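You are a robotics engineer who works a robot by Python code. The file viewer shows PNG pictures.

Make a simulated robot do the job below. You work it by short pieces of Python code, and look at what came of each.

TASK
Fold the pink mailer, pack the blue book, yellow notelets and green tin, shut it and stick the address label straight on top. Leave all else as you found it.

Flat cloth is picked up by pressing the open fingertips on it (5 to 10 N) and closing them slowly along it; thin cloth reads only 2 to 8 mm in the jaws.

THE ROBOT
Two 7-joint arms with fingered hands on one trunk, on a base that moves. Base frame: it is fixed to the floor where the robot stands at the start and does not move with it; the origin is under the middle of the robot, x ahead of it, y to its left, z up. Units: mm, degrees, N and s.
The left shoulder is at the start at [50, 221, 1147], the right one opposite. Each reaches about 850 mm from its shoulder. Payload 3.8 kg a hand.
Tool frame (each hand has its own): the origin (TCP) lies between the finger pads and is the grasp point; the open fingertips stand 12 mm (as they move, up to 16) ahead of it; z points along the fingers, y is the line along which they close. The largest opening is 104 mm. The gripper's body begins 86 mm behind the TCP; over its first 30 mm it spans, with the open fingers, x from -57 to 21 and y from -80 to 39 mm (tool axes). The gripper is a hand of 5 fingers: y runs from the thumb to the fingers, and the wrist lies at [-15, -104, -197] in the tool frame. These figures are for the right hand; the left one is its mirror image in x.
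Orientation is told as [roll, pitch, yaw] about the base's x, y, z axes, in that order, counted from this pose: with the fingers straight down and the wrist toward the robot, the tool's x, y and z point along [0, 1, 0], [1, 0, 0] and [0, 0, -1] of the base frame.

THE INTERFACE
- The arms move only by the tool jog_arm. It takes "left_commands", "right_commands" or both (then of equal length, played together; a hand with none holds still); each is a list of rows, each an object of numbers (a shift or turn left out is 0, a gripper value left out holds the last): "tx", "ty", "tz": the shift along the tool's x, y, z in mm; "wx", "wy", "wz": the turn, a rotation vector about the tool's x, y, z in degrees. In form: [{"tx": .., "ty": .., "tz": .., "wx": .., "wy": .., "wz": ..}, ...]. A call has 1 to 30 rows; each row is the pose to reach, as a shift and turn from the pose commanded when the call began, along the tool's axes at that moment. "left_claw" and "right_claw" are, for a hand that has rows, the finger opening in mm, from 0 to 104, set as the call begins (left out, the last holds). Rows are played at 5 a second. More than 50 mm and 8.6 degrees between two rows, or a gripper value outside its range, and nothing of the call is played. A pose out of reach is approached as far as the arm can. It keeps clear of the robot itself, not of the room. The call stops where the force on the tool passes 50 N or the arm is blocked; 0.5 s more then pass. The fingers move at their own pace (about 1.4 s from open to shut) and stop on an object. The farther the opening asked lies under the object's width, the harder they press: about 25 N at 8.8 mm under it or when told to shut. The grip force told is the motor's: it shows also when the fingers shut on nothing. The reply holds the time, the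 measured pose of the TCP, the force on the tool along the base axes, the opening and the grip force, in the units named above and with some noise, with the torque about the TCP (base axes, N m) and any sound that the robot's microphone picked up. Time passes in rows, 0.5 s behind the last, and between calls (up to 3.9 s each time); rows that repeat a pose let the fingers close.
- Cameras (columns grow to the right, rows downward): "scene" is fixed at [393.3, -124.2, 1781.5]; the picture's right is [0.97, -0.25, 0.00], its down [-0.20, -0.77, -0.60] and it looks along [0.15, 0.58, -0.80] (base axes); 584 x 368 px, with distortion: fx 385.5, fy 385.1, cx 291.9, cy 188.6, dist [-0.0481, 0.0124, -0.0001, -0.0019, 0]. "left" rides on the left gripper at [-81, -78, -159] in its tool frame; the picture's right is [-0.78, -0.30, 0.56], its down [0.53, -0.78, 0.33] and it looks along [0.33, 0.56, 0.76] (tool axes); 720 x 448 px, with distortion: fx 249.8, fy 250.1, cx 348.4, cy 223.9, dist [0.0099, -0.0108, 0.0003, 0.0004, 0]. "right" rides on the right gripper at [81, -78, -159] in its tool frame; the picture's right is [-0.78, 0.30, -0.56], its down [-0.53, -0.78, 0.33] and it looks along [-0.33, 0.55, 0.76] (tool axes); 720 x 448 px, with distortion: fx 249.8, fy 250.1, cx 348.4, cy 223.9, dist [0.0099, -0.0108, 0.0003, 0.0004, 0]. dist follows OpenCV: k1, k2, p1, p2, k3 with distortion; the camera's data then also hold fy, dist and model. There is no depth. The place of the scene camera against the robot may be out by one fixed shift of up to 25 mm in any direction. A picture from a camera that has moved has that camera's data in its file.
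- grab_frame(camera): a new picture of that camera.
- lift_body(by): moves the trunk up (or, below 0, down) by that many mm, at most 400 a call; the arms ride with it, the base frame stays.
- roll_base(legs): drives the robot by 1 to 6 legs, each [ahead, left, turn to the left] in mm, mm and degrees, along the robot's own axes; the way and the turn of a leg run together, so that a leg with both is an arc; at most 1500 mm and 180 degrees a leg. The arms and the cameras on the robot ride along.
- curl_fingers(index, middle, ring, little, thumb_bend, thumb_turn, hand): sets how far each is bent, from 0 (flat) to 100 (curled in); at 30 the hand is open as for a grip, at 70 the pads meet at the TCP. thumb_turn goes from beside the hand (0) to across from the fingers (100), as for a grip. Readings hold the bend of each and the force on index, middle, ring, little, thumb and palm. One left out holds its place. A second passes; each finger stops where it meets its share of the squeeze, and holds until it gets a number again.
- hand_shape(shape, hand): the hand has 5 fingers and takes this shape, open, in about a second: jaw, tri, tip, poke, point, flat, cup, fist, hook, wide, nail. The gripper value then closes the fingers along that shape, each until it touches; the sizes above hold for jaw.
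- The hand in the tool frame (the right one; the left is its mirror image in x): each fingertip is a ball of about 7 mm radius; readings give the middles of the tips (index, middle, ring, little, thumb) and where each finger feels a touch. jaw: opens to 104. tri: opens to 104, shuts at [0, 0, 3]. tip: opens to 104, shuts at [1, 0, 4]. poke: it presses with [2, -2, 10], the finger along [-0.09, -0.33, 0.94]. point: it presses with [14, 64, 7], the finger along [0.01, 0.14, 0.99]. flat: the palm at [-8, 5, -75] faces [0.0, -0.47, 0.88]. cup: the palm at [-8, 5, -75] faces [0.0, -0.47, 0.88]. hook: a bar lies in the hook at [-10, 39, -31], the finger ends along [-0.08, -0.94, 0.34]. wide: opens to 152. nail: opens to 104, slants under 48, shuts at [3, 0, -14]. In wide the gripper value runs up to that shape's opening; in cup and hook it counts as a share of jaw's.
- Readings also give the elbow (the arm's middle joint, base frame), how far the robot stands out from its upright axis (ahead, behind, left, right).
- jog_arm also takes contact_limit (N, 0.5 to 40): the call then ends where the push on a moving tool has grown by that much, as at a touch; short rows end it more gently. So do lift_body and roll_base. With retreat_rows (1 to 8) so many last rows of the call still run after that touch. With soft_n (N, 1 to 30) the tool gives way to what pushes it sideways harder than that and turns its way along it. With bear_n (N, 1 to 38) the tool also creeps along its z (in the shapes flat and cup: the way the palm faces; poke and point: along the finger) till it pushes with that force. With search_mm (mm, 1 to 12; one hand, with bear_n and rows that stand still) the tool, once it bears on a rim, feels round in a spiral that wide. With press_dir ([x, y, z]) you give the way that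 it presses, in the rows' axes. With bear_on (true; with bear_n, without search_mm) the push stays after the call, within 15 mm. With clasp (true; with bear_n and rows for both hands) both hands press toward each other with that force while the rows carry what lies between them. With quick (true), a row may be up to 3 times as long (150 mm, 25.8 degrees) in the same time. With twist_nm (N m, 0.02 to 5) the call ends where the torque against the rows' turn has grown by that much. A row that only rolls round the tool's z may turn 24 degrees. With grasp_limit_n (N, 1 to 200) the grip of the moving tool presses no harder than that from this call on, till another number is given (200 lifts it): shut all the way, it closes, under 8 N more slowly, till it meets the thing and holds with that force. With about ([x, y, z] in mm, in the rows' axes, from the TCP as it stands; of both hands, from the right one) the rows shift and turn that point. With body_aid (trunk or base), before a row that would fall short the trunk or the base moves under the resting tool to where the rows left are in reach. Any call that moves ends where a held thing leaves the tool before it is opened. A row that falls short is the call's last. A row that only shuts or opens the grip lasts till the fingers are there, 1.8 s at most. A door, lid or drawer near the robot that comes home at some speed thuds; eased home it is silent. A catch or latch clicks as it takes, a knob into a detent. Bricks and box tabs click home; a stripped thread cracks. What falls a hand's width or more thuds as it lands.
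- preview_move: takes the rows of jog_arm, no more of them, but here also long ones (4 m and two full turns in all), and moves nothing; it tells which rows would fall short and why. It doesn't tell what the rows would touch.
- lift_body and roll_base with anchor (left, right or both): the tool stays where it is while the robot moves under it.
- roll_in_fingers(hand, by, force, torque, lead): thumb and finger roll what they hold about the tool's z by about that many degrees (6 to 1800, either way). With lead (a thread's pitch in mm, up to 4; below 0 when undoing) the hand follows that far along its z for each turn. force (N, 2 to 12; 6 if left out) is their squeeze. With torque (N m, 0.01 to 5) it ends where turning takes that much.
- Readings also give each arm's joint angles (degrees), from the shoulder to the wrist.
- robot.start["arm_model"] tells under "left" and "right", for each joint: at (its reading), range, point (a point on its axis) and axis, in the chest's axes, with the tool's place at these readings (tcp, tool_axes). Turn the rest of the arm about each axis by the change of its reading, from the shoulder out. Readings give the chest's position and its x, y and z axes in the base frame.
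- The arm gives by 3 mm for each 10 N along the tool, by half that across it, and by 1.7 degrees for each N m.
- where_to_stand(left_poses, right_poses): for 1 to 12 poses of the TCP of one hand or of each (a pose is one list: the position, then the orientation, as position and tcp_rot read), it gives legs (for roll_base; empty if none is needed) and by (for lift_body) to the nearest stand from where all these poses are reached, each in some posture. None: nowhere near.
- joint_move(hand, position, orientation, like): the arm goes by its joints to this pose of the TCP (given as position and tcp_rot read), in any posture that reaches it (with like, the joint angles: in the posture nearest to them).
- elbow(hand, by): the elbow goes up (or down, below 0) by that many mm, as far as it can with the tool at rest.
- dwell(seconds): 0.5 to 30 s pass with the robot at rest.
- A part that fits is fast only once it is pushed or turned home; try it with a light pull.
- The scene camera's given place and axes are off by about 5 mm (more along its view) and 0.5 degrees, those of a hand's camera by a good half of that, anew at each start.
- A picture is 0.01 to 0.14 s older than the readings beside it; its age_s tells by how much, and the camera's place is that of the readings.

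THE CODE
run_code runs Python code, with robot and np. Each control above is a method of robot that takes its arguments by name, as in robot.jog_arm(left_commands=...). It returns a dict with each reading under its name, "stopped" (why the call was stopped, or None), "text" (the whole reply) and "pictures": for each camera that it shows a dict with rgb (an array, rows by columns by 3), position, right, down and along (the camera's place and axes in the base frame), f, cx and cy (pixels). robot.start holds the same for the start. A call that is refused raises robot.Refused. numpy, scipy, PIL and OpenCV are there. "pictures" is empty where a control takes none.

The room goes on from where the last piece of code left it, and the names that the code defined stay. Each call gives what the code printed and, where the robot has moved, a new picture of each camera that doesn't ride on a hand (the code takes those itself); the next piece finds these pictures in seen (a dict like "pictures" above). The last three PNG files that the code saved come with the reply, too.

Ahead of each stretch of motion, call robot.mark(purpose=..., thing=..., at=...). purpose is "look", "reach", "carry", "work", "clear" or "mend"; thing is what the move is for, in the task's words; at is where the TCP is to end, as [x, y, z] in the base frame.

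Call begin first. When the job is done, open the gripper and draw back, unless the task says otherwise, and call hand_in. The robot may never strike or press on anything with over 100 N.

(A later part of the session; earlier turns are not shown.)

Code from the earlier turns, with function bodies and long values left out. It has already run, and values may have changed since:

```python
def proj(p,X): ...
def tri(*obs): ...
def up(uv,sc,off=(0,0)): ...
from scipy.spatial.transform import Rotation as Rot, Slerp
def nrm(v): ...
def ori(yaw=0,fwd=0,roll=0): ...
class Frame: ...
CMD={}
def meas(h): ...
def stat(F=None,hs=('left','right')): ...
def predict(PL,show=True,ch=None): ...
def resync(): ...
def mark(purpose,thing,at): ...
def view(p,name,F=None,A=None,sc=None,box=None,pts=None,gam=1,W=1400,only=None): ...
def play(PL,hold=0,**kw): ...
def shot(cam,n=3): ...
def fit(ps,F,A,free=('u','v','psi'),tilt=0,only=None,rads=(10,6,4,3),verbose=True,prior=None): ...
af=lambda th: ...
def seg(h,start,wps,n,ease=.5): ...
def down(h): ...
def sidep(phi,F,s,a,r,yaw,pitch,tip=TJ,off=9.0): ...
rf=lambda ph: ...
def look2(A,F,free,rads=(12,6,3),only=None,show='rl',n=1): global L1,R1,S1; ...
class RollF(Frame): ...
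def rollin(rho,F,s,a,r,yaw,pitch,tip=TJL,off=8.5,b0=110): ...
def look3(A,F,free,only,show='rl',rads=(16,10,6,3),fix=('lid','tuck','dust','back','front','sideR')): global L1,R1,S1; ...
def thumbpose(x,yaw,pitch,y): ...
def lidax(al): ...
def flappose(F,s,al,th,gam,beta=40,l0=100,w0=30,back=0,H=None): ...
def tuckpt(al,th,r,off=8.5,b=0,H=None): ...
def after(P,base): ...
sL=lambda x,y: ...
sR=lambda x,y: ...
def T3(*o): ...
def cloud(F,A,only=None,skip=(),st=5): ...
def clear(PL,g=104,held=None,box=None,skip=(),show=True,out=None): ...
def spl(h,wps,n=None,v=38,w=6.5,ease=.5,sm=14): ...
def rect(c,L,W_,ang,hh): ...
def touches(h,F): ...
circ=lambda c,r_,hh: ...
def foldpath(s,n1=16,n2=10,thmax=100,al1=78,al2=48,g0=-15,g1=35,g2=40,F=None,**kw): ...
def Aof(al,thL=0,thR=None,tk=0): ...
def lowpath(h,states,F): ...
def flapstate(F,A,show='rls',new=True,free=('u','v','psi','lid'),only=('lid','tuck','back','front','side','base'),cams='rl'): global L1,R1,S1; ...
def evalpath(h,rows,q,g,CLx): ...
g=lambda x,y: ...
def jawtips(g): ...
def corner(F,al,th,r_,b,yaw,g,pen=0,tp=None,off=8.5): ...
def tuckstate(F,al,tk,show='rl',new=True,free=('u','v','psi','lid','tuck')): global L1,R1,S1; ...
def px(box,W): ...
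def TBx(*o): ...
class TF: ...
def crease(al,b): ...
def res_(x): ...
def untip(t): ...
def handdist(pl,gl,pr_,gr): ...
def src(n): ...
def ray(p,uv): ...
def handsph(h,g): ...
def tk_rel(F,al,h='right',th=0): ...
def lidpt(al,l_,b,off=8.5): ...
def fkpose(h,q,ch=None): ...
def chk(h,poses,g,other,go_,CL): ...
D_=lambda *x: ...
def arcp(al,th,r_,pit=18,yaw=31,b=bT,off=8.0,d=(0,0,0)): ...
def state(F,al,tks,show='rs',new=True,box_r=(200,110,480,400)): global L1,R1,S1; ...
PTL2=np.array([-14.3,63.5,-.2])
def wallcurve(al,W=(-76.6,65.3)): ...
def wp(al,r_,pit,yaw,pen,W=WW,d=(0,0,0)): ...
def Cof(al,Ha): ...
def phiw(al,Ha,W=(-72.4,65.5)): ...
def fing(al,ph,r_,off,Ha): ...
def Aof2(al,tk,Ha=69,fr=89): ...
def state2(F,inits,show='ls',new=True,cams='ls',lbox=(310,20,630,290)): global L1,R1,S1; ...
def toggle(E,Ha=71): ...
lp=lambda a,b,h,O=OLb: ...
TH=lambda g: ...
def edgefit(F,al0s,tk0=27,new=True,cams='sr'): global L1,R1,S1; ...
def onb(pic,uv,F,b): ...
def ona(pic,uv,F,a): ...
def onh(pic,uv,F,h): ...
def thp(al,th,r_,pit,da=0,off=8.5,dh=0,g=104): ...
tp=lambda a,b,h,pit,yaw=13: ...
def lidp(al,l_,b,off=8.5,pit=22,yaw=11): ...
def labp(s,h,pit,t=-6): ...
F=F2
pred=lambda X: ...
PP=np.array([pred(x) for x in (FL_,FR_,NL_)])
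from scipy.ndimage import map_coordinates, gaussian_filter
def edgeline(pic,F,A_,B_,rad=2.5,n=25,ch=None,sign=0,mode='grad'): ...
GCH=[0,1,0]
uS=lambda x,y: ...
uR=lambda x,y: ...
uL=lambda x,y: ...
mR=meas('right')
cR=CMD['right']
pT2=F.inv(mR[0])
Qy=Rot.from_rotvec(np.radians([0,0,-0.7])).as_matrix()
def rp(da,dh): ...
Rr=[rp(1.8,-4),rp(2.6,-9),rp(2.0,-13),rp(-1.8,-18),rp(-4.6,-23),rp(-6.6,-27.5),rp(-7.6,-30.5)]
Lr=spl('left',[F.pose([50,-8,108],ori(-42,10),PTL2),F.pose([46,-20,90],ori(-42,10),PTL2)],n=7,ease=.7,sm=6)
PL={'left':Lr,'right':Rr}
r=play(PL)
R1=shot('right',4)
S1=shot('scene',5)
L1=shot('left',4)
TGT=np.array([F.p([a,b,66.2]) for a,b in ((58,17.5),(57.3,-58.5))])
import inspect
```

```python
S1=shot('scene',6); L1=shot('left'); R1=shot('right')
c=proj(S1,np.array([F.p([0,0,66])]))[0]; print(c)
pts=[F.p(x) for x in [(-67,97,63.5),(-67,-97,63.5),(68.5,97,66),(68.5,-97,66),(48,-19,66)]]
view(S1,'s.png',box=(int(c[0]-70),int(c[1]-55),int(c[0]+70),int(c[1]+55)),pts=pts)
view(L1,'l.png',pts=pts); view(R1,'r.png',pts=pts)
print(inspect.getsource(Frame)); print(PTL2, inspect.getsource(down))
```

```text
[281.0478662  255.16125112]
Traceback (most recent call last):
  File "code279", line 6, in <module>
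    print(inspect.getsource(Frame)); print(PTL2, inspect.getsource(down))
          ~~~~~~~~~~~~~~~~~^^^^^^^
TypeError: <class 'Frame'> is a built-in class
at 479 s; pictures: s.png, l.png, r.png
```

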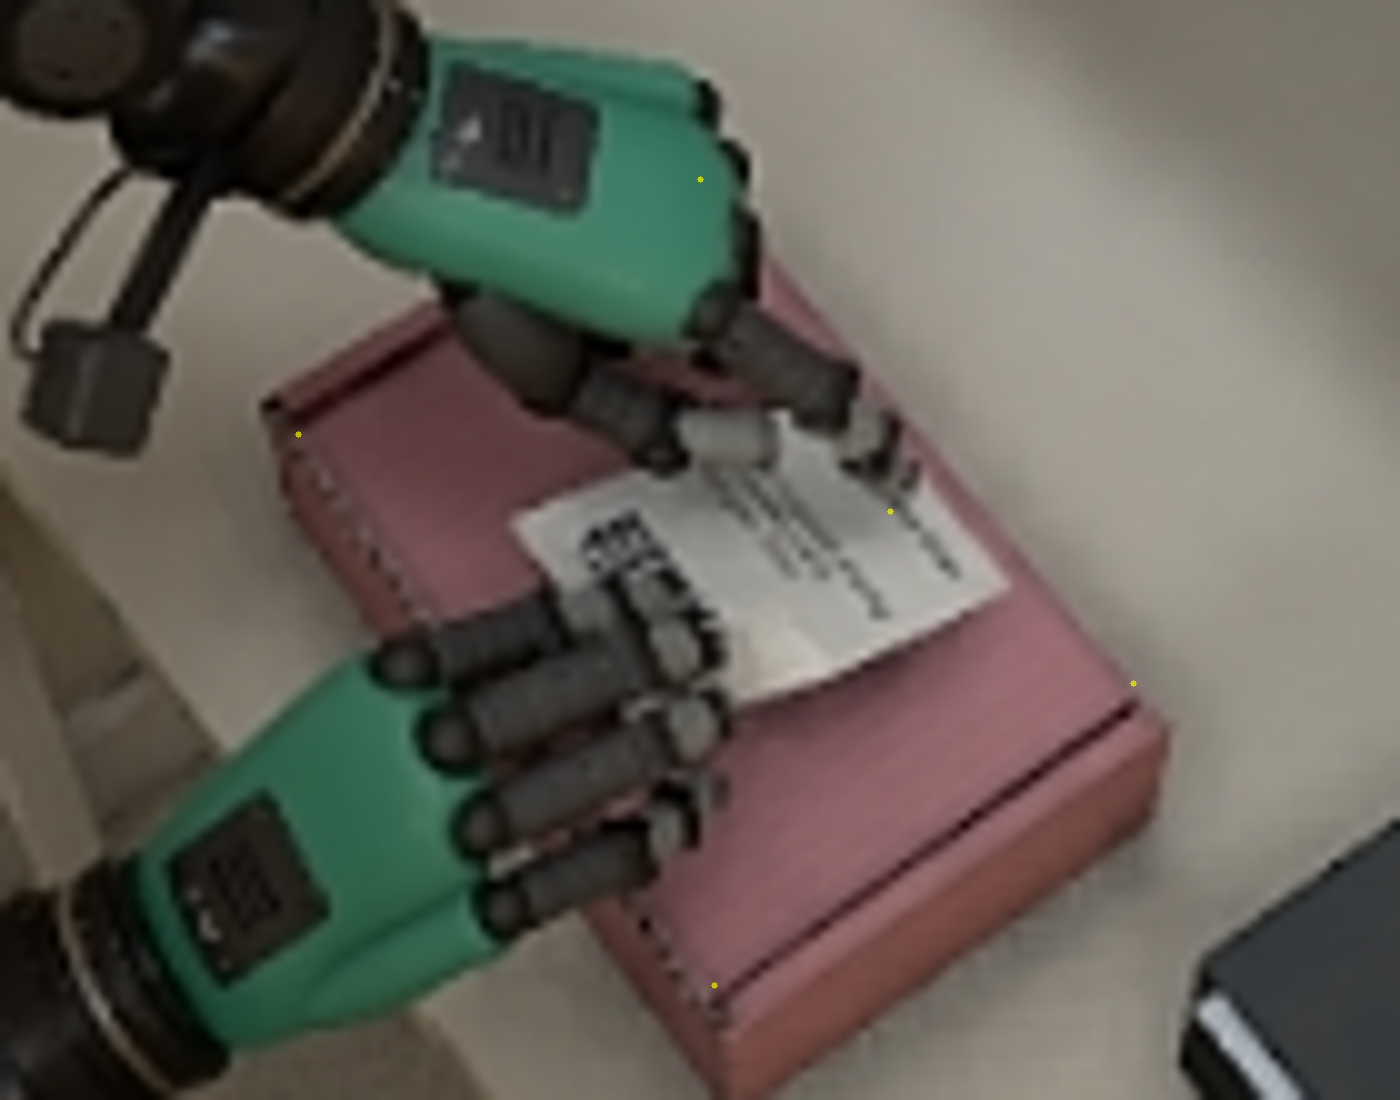

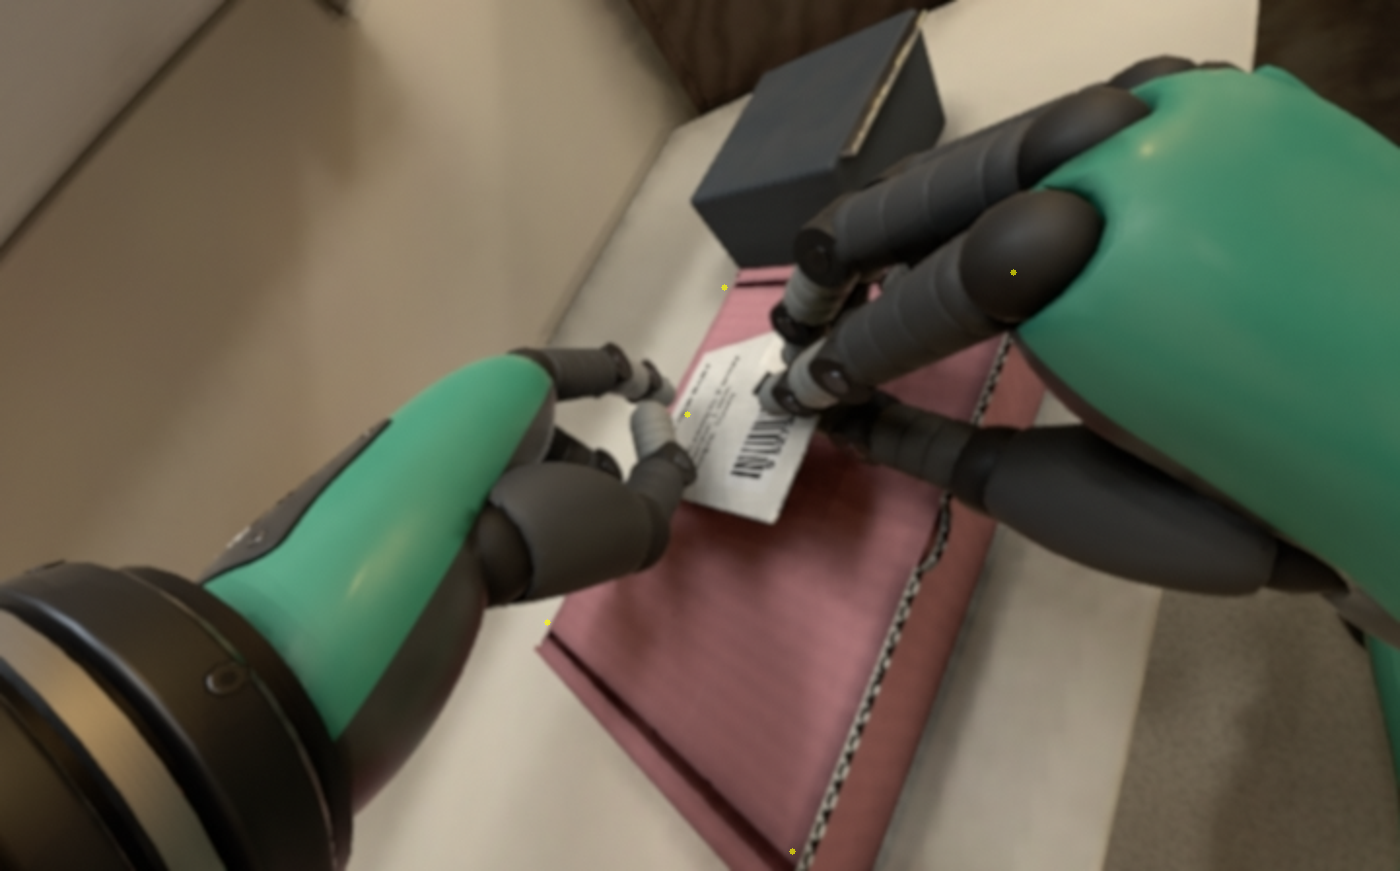

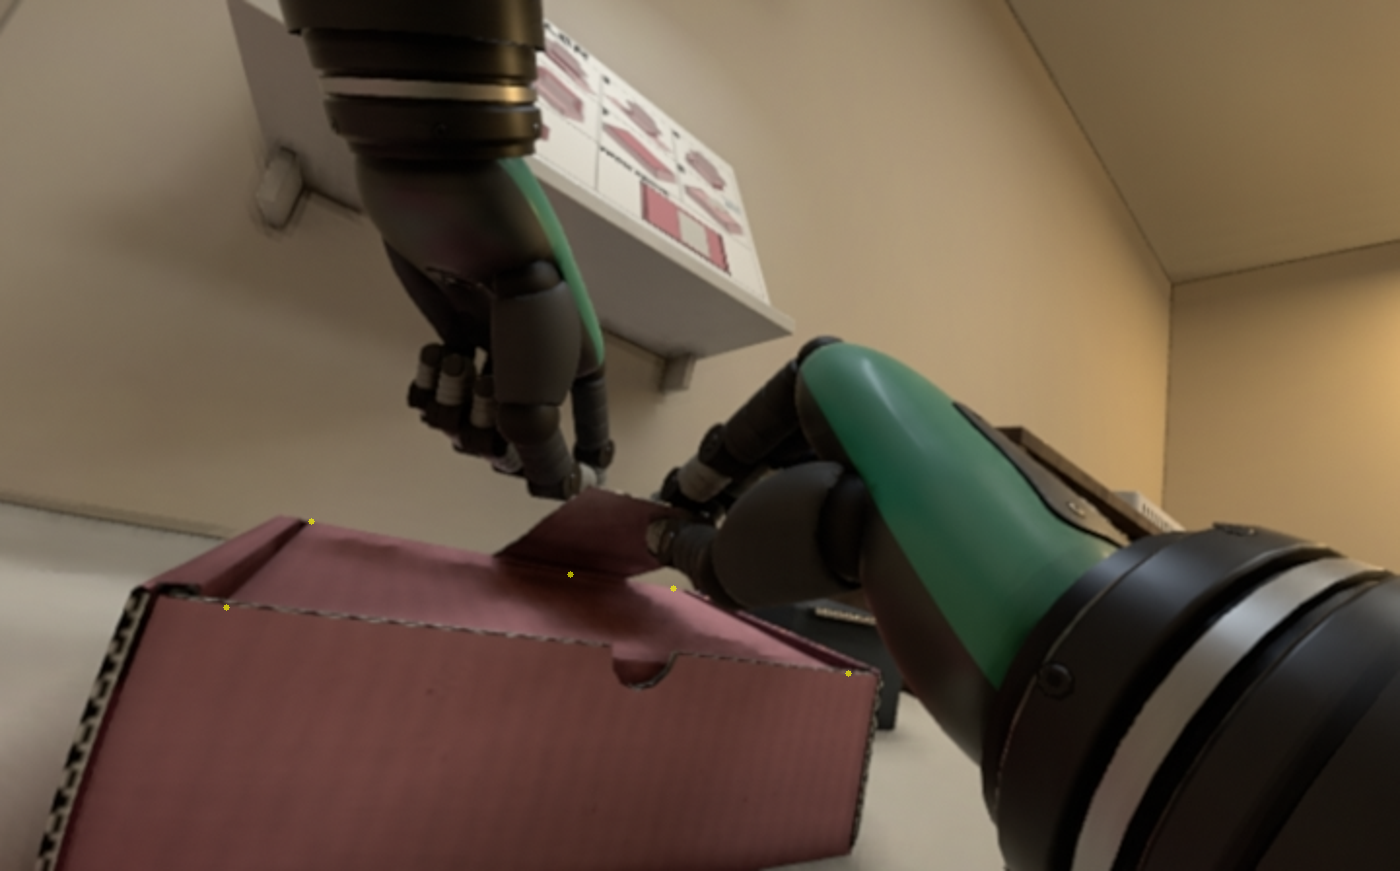

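```python
print(PTL2)
resync_l=meas('left'); print(F.inv(CMD['left'][0]), F.inv(resync_l[0]))
RL=ori(-42,10)
tgt=F.pose([48,-19,69],RL,PTL2)
print(F.inv(tgt[0]))
ps=seg('left',CMD['left'],[F.pose([47.5,-19.3,79],RL,PTL2),tgt],6,0)
print([F.inv(p+Rm@np.array(PTL2)).round(1) for p,Rm in ps])
print([handdist(p,'pt',meas('right'),0) for p in ps])
```

```text
[-14.3  63.5  -0.2]
[ 8.13479759 30.03369489 79.        ] [ 8.13479759 30.03369489 79.        ]
[11.12159793 33.44801041 57.77637917]
[array([ 45.7, -21.6,  87.3]), array([ 46.6, -20.4,  83.1]), array([ 47.5, -19.3,  79. ]), array([ 47.6, -19.2,  76.1]), array([ 47.8, -19.1,  73.3]), array([ 48., -19.,  69.])]
[np.float64(28.0), np.float64(31.0), np.float64(34.0), np.float64(35.0), np.float64(36.0), np.float64(38.0)]
at 479 s; pictures: none, as the robot has not moved
```

```python
mark('work','address label',tgt[0])
r=play({'left':ps},contact_limit=5)
print(r['stopped']); stat(F); touches('left',F)
S1=shot('scene',6); L1=shot('left'); R1=shot('right')
view(S1,'s.png',box=(int(c[0]-70),int(c[1]-55),int(c[0]+70),int(c[1]+55)))
view(L1,'l.png',box=(250,110,530,330)); view(R1,'r.png',box=(150,190,470,380),gam=.7)
```

```text
STOPPED: stopped in row 6 (left hand): the force on the tool changed by as much as was asked; the commanded pose now lies on the row's line, as far along as the tool got
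  > stopped in row 6 (left hand): the force on the tool changed by as much as was asked; the commanded pose now lies on the row's line, as far along as the tool got
stopped in row 6 (left hand): the force on the tool changed by as much as was asked; the commanded pose now lies on the row's line, as far along as the tool got
t 480.8 base [64.3, -1.7, 41.4] chest [70.4, 7.0, 1151.1]
left tcp [13.4 35.6 61.5] rpy [ -0.3 -10.9 -41.9] F [-0.7  1.4  2.3] gap 0.0 point ff [2.6, 0.0, 0.0, 0.1, 0.0, 0.0]
   idx [ 50.6 -16.9  73.6] thumb [21.2  6.5 93.8] q [ 42  14 -30  88  53 -69 -30] elbT [-266. -212.  142.]
right tcp [-32.6 -24.3 104.7] rpy [ 40.8 -66.8 -44.3] F [ 0.5 -0.1 -0.5] gap 0.0 jaw ff [5.4, 2.6, 0.0, 0.1, 6.9, 0.0]
   idx [-26.9 -19.5 108.9] thumb [-32.3 -22.6  99. ] q [ 30  12 -71  92 -84 -99 105] elbT [-167. -740.  102.]
tcp [13.4 35.6 61.5]
[ 50.  -15.4  68.3] [ 0.7 -2.4  4.9] 2.6
at 481 s; pictures: scene, s.png, l.png, r.png
```

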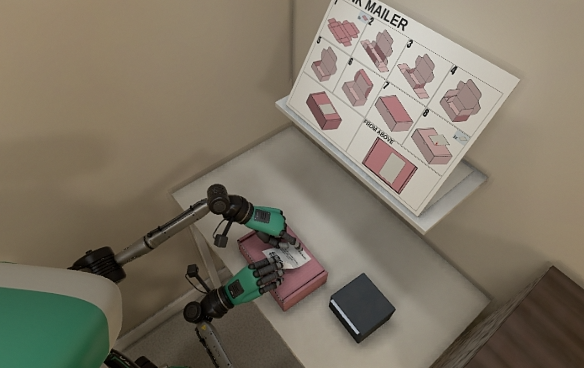

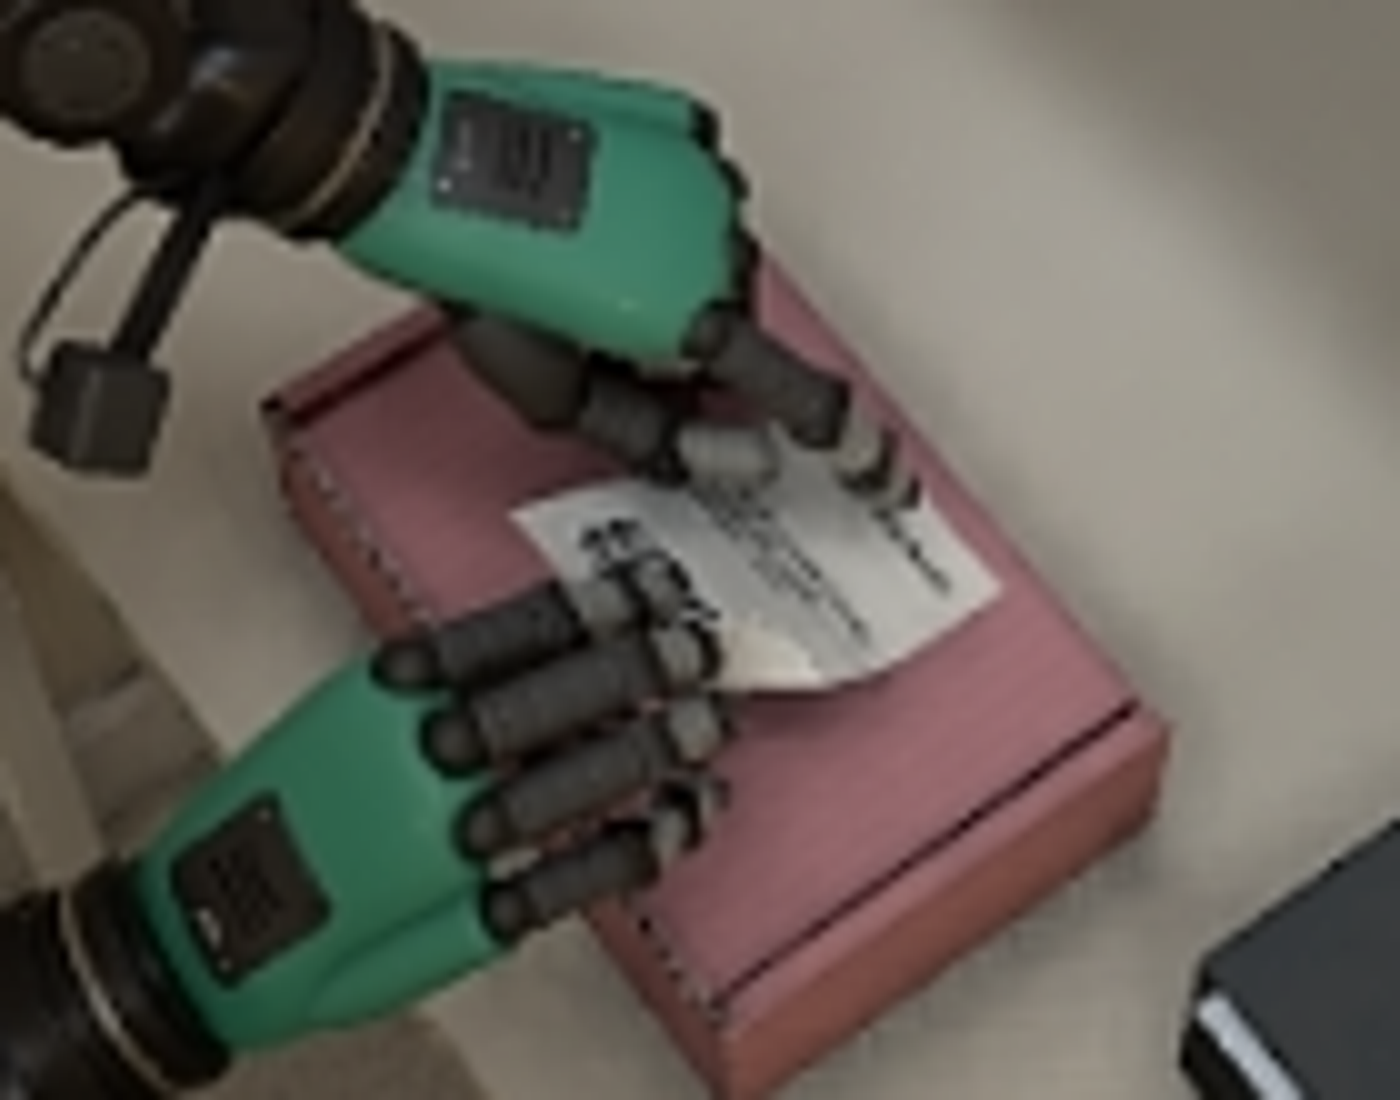

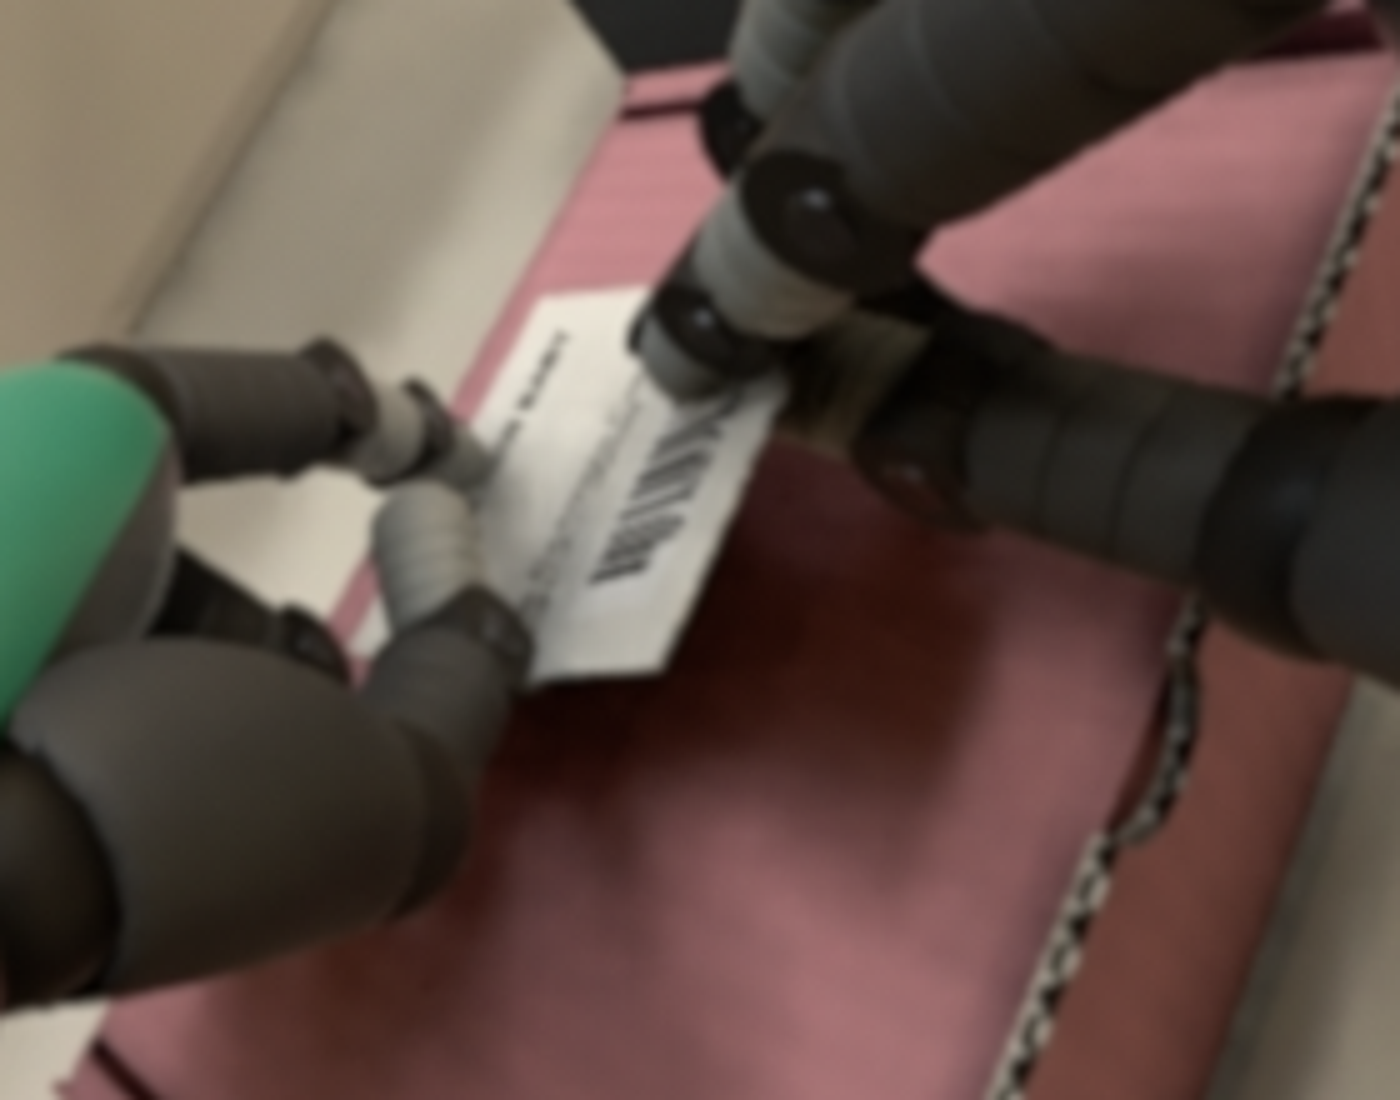

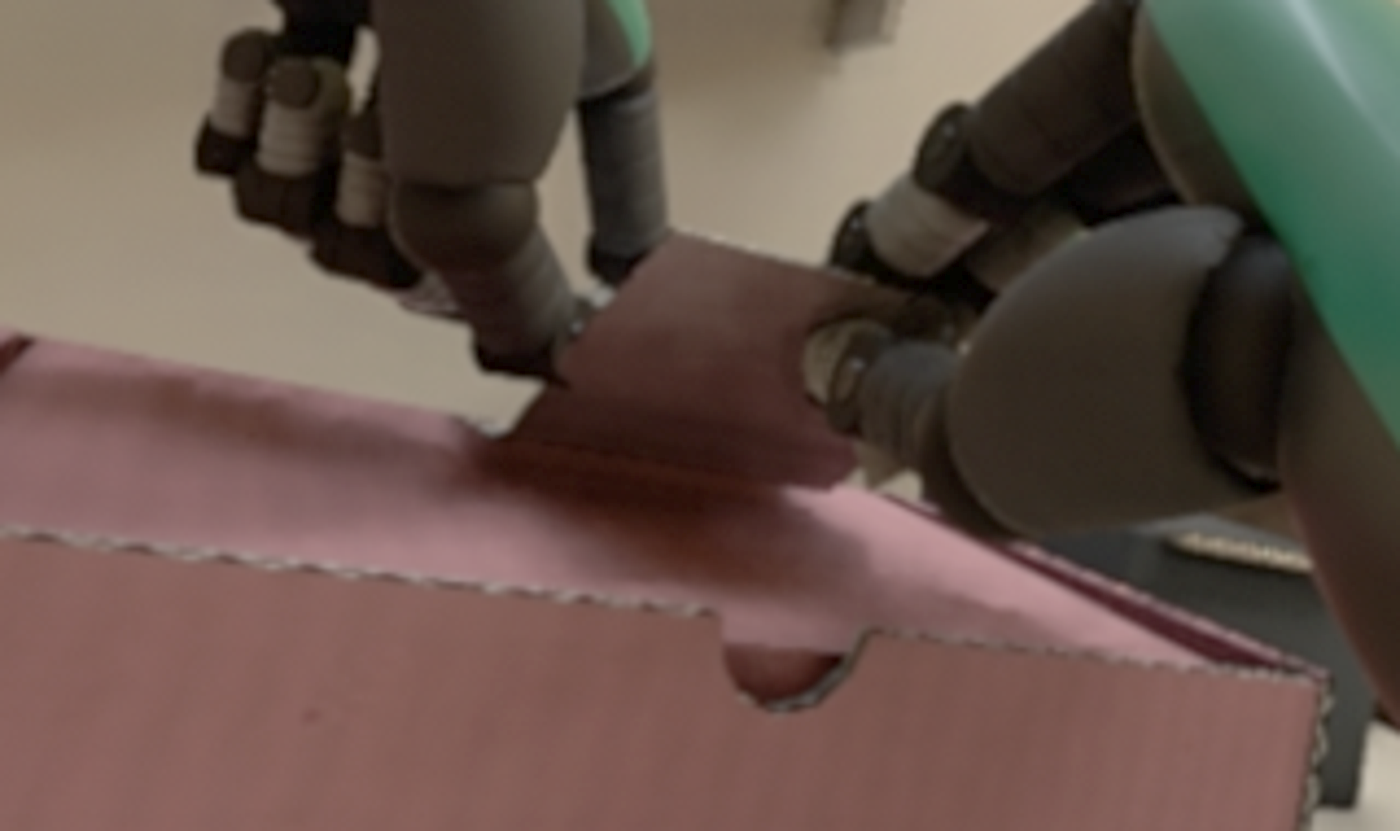

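```python
sc=1400/140; off=(int(c[0]-70),int(c[1]-55))
for uv in [(1003,586),(900,660),(920,495)]:
    print(onh(S1,up(uv,sc,off),F,66))
print('far edge',edgeline(S1,F,[56,-30,66],[56,-53,66],ch=[0,1,0],rad=1.5))
print('right edge',edgeline(S1,F,[54,-56,66],[28,-56,66],ch=[0,1,0],rad=1.5))
print('box back',edgeline(S1,F,[68.5,-90,66],[68.5,30,66],ch=[0,1,0],rad=1.5))
print('L far edge',edgeline(L1,F,[56,-25,66],[56,-53,66],ch=[0,1,0],rad=4))
print('L box back',edgeline(L1,F,[68.5,-25,66],[68.5,-85,66],ch=[0,1,0],rad=4))
view(S1,'s.png',box=(340,110,480,210))
```

```text
[ 58.5 -54.4  66. ]
[ 23.5 -55.1  66. ]
[ 57.3 -19.8  66. ]
far edge (np.float64(1.21), [57.9, -41.3], np.float64(0.09))
right edge (np.float64(-0.95), [41.1, -55.3], np.float64(0.1))
box back (np.float64(-0.51), [68.9, -30.0], np.float64(0.19))
L far edge (np.float64(0.38), [57.3, -38.8], np.float64(0.11))
L box back (np.float64(-0.1), [66.2, -56.7], np.float64(0.18))
at 481 s; pictures: s.png
```

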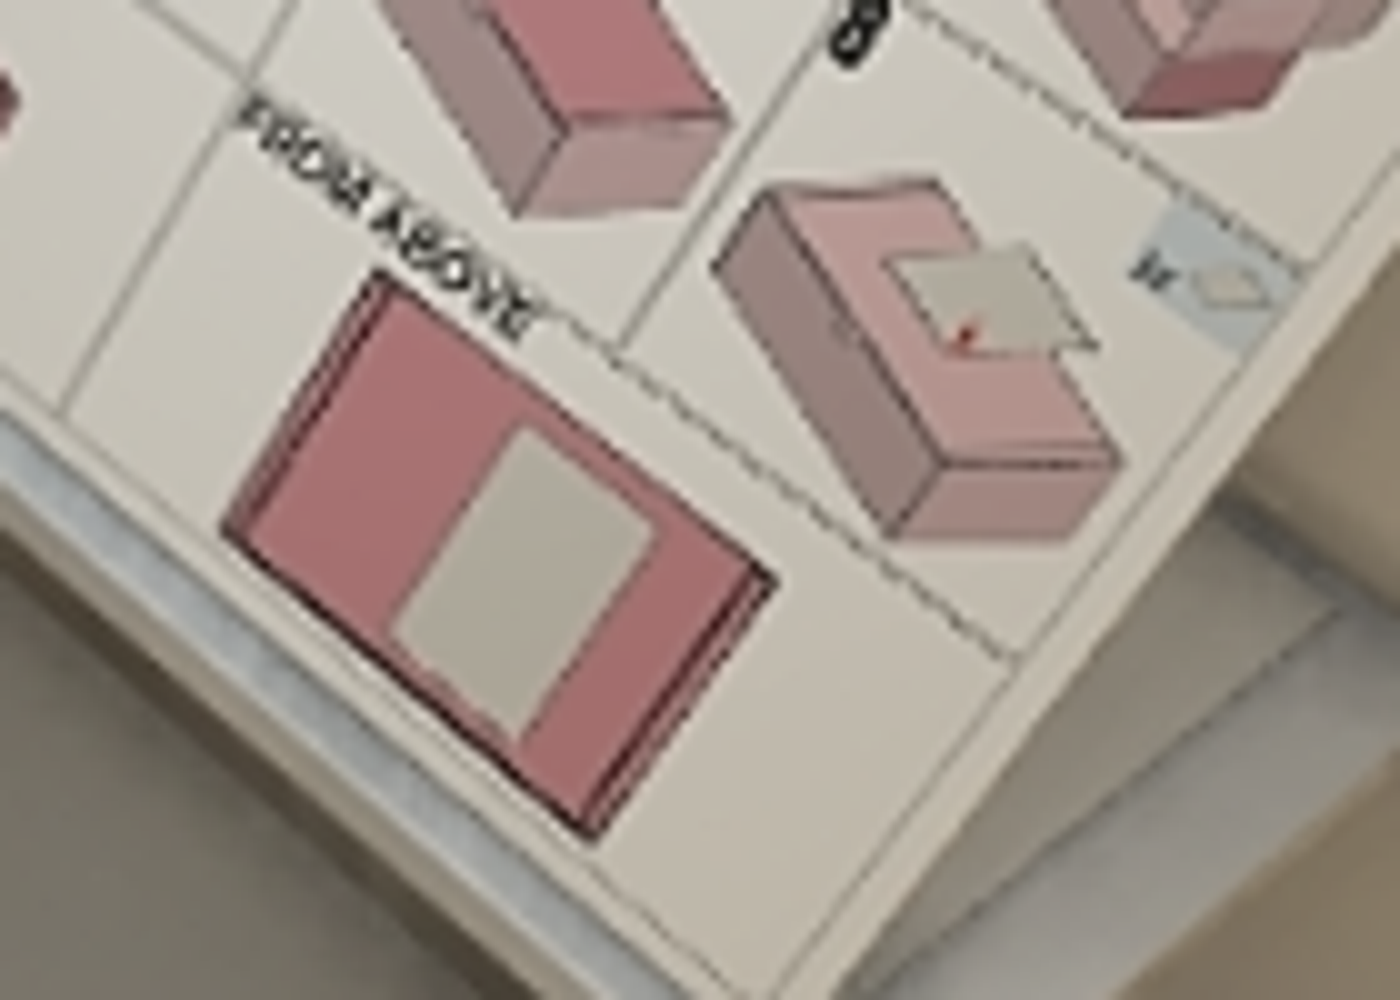

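```python
resync()
BX=cloud(F,Aof2(-1,90,69.5,89.5))
p0,Rr=CMD['right']
ea=F.R[:,0]; eb=F.R[:,1]; ez=np.array([0,0,1.])
wp=[(p0-ea*25+ez*3,Rr),(p0-ea*62+ez*8,Rr)]
psR=[CMD['right']]*2+spl('right',wp,7)
pl0,Rl_=CMD['left']
psL=[(pl0-ez*1.2,Rl_)]*len(psR)
clear({'right':psR},18,box=BX)
print([F.inv(p).round() for p,_ in psR])
```

```text
pred right 9 rows; err 0.0 q [  26   12  -76   98  -89 -105   99] elb [-188. -743.   91.] elb v -743.0 -742.0 wr v max -414.0 wr [-195. -414.   72.]
right {'lid': (17, 1, 18), 'front': (13, 2, 19)} maxdq 1.0
[array([-33., -24., 105.]), array([-33., -24., 105.]), array([-38., -24., 105.]), array([-47., -24., 107.]), array([-58., -24., 108.]), array([-69., -24., 109.]), array([-80., -24., 111.]), array([-89., -24., 112.]), array([-95., -24., 113.])]
at 481 s; pictures: none, as the robot has not moved
```

```python
mark('clear','address label',psR[-1][0])
r=play({'left':psL,'right':psR},right_claw=18)
print(r['stopped']); stat(F); touches('left',F); touches('right',F)
S1=shot('scene',6); L1=shot('left'); R1=shot('right')
view(S1,'s.png',box=(int(c[0]-70),int(c[1]-55),int(c[0]+70),int(c[1]+55)))
view(L1,'l.png',box=(250,110,560,350)); view(R1,'r.png',box=(150,190,470,380),gam=.7)
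```

```text
right off 2.2 mm 0.0 deg, force 0.6
None
t 483.2 base [64.2, -1.7, 41.4] chest [69.3, 5.8, 1151.3]
left tcp [13.1 36.4 60.7] rpy [ -0.  -10.8 -42.4] F [-2.  -0.2  3.9] gap 0.0 point ff [4.1, 0.0, 0.0, 0.1, 0.1, 0.0]
   idx [ 48.2 -15.3  72.3] thumb [20.6  7.1 92.9] q [ 42  14 -30  88  53 -69 -31] elbT [-265. -214.  140.]
right tcp [-93.1 -25.  114.1] rpy [ 40.8 -66.8 -44.3] F [-0.4 -0.4 -0.2] gap 17.4 jaw ff [0.0, 0.1, 0.0, 0.0, 0.6, 0.0]
   idx [-83.6 -23.3 129.5] thumb [-95.6 -19.9  94.9] q [  24   11  -74   98  -90 -103   99] elbT [-193. -743.   91.]
tcp [13.1 36.4 60.7]
[ 49.6 -15.2  67.2] [1.  0.  5.2] 4.1
tcp [-93.1 -25.  114.1]
[-92.2 -20.3 102.5] [1.9 8.1 1. ] 0.6
at 483 s; pictures: scene, s.png, l.png, r.png
```

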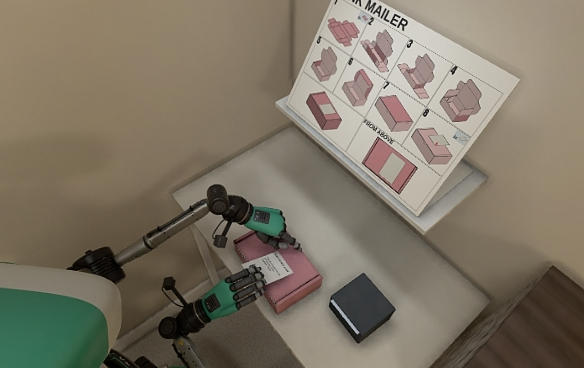

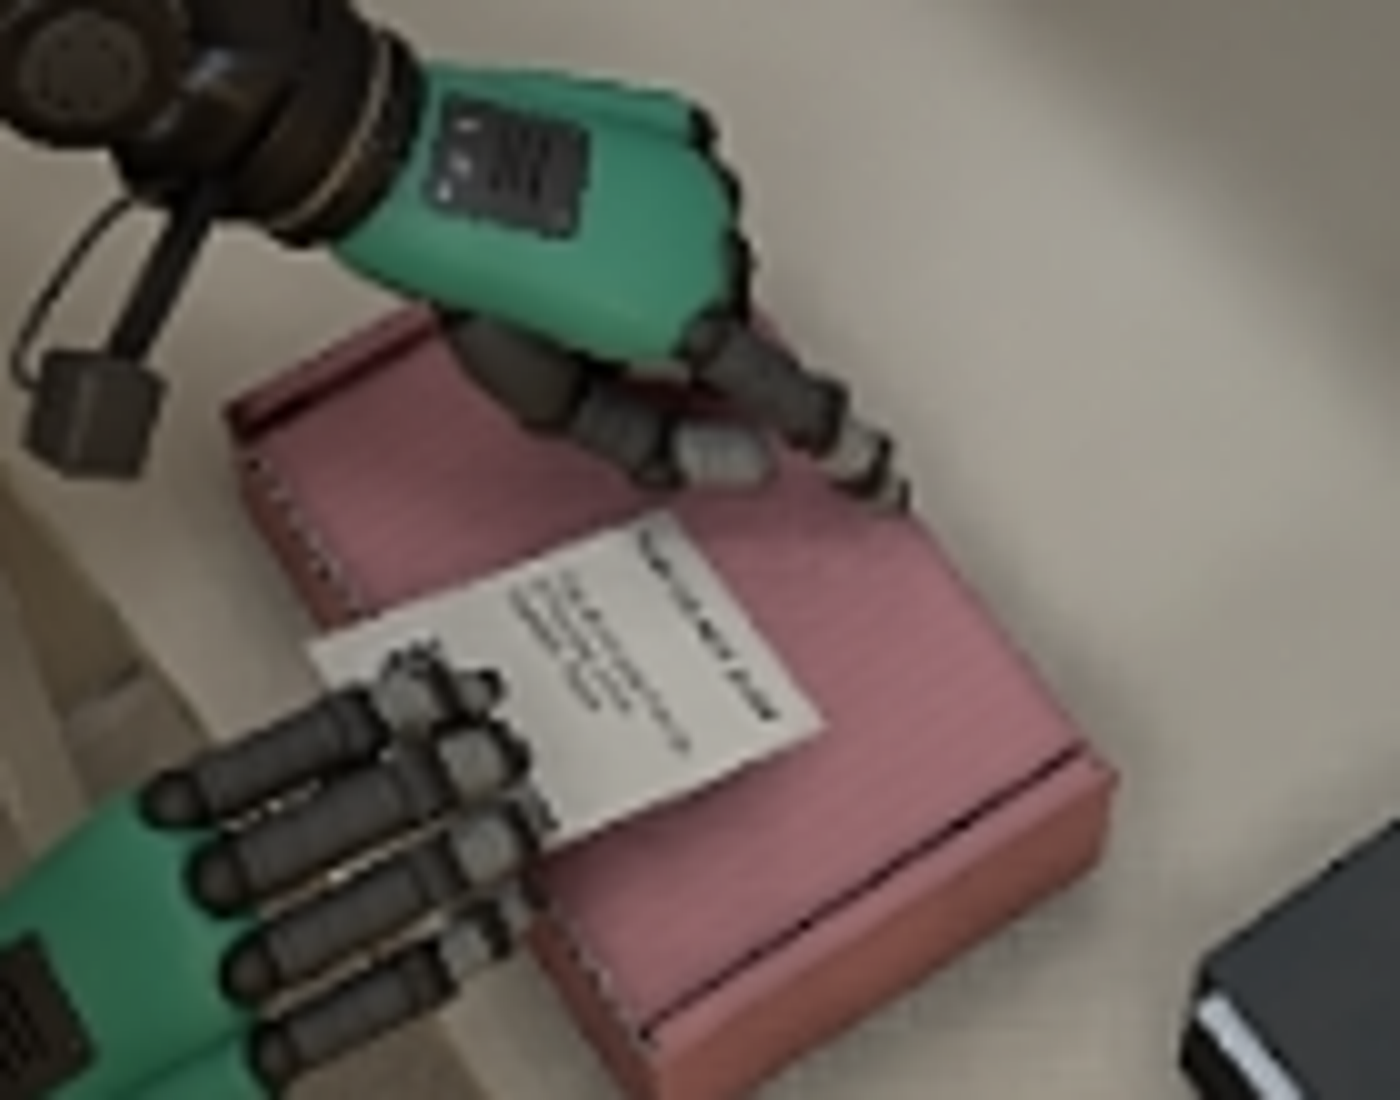

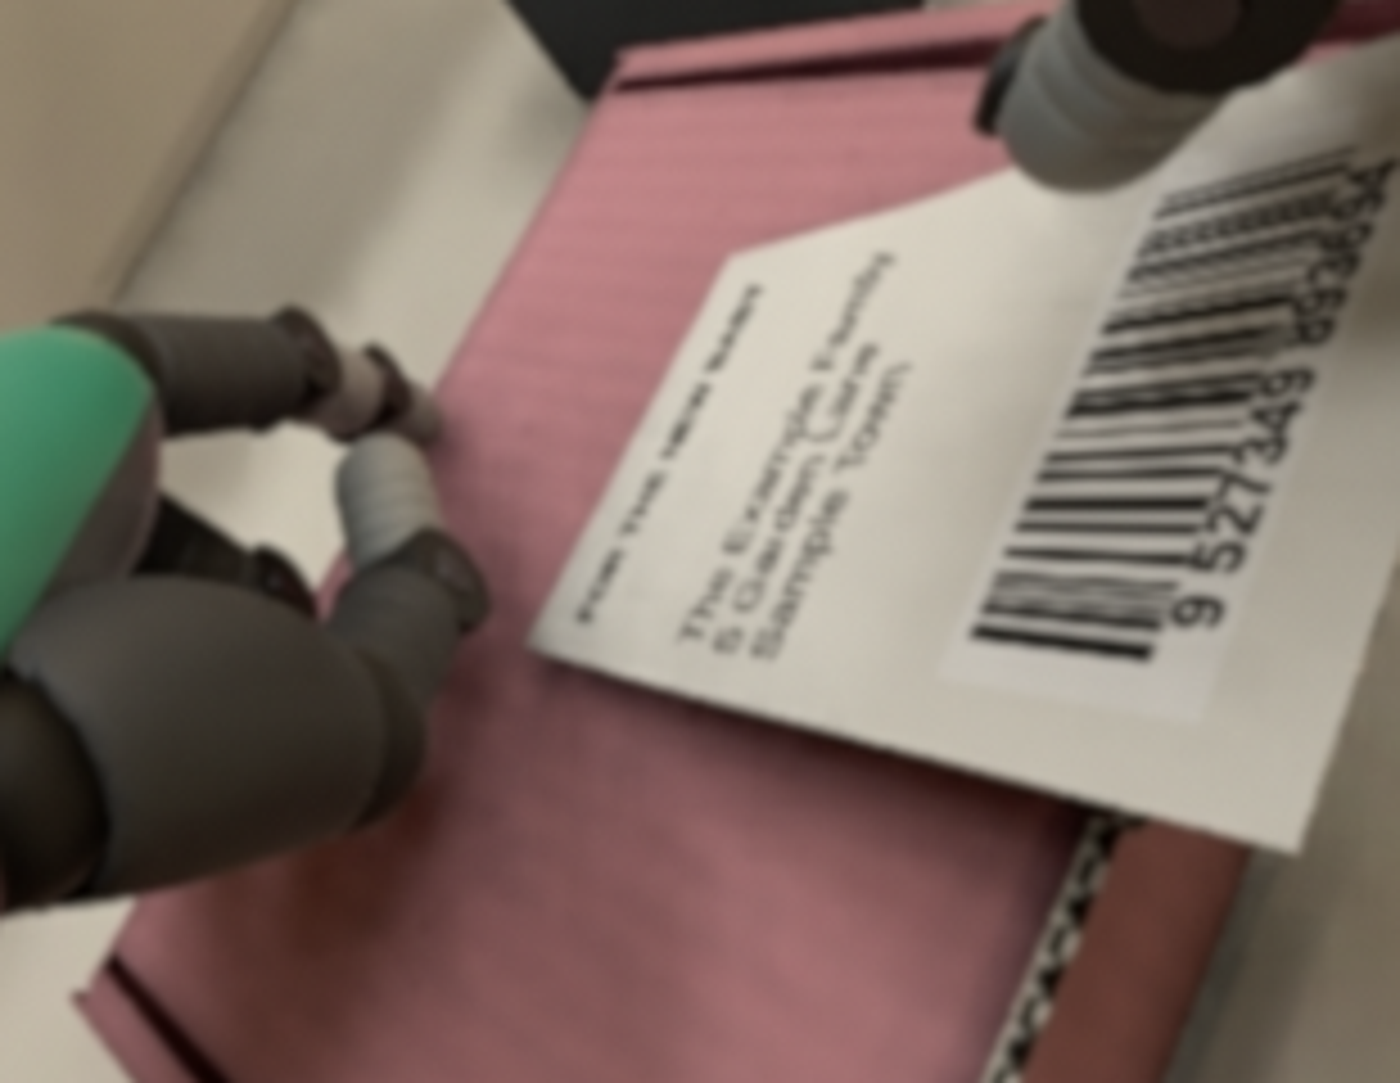

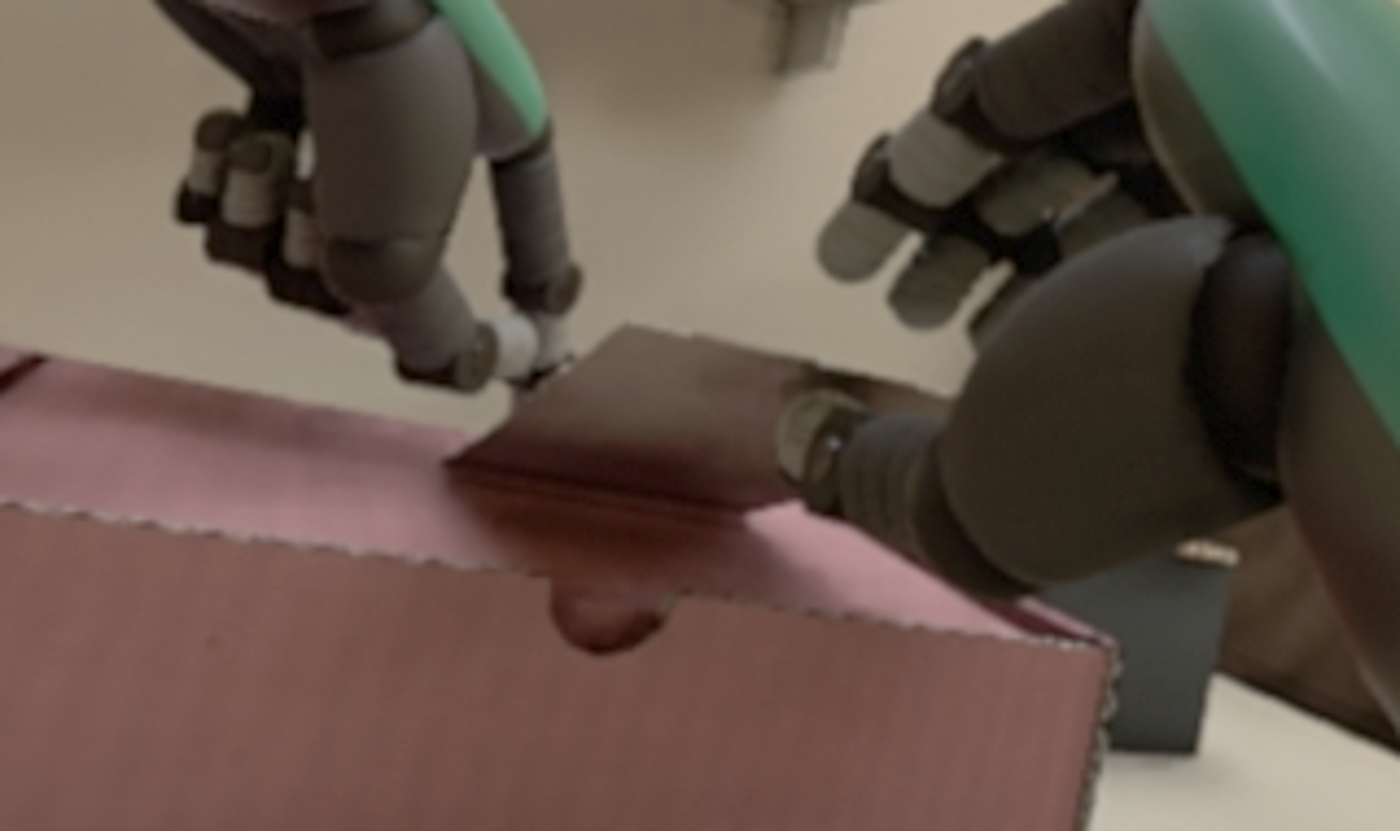

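```python
print(r['text'][:1800])
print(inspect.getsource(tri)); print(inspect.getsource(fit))
sc=10; off=(int(c[0]-70),int(c[1]-55))
for n,uv,h in [('box BR',(1120,778),66),('box FL',(222,412),66),('lab far R',(828,724),66),('lab far L',(668,508),66)]:
    print(n,onh(S1,up(uv,sc,off),F,h))
scl=1400/310; ol=(250,110)
print('L farR',onh(L1,up((730,256),scl,ol),F,66),'farL',onh(L1,up((527,643),scl,ol),F,66))
for n,a_,b_ in [('nearL',(308,643),(1300,853)),('farL',(668,508),(527,643)),('farR',(828,724),(730,256))]:
    x=tri([S1,L1],[up(a_,sc,off),up(b_,scl,ol)]) if 'pics' in inspect.signature(tri).parameters else None
    print(n,x)
```

```text
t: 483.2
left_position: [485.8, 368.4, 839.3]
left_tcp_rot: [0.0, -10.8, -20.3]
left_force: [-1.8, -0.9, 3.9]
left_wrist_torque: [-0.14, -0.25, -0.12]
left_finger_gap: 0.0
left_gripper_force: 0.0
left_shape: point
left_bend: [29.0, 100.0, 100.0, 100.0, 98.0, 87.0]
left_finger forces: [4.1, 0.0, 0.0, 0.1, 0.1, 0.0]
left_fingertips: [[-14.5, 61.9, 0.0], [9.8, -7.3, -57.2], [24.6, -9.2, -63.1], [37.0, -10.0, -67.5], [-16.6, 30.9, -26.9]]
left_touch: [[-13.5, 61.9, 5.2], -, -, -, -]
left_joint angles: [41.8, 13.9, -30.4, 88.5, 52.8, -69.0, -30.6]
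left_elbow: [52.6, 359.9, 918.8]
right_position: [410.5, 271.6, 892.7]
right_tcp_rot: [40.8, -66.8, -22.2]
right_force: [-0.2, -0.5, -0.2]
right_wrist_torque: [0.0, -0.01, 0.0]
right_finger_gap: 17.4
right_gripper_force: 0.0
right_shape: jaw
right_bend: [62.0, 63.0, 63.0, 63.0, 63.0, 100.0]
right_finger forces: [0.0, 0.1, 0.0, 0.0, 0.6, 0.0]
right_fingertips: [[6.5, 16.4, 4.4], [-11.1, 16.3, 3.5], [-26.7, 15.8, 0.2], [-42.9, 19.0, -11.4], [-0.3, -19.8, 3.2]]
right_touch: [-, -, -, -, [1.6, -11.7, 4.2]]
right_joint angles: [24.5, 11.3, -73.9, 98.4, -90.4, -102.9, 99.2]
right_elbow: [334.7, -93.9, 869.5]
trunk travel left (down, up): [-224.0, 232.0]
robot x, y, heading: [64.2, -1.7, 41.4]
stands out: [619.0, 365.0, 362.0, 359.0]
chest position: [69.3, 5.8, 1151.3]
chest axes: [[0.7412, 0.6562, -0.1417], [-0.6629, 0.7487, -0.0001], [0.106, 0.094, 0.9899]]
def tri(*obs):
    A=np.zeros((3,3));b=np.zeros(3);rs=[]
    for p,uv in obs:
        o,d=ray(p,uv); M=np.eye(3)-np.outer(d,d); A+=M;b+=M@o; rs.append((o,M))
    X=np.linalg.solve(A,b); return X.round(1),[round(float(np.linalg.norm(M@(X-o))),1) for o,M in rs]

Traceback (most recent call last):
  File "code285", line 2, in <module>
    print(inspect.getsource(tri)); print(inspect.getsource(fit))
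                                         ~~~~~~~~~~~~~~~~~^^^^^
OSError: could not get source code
at 483 s; pictures: none, as the robot has not moved
```

```python
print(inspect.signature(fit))
sc=10; off=(int(c[0]-70),int(c[1]-55))
for n,uv,h in [('box BR',(1120,778),66),('box FL',(222,412),66),('lab far R',(828,724),66),('lab far L',(668,508),66)]:
    print(n,onh(S1,up(uv,sc,off),F,h))
scl=1400/310; ol=(250,110)
print('L farR',onh(L1,up((730,256),scl,ol),F,66),'farL',onh(L1,up((527,643),scl,ol),F,66))
scr=1400/320; orr=(150,190)
for n,a_,b_ in [('nearL',(308,643),(1300,853)),('farL',(668,508),(527,643)),('farR',(828,724),(730,256))]:
    x,e=tri((S1,up(a_,sc,off)),(L1,up(b_,scl,ol))); print(n,F.inv(x).round(1),e)
x,e=tri((S1,up((308,643),sc,off)),(R1,up((627,325),scr,orr))); print('nearL S-R',F.inv(x).round(1),e)
print('R contact line',onh(R1,up((445,463),scr,orr),F,65),onh(R1,up((745,515),scr,orr),F,65))
print('box back',edgeline(S1,F,[56,-90,66],[56,-25,66],ch=[0,1,0],rad=2))
print('box right gap',edgeline(S1,F,[50,-97,65],[-72,-97,64],ch=[1,0,0],rad=2,mode='dark'))
print('box left gap',edgeline(S1,F,[-20,100,65],[-72,100,64],ch=[1,0,0],rad=2,mode='dark'))
```

```text
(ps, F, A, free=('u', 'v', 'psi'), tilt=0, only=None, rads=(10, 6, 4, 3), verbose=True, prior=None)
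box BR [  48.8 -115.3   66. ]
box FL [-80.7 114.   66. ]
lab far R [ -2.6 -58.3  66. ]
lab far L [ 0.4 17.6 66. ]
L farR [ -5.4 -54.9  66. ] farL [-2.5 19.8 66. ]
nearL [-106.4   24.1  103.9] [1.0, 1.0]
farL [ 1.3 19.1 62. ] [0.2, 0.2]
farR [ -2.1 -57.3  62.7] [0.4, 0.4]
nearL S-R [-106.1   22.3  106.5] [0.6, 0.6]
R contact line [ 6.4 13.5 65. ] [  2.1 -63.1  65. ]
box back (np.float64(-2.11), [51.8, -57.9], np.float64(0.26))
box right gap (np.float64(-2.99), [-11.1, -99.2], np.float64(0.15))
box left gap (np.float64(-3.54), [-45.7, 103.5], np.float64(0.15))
at 483 s; pictures: none, as the robot has not moved
```

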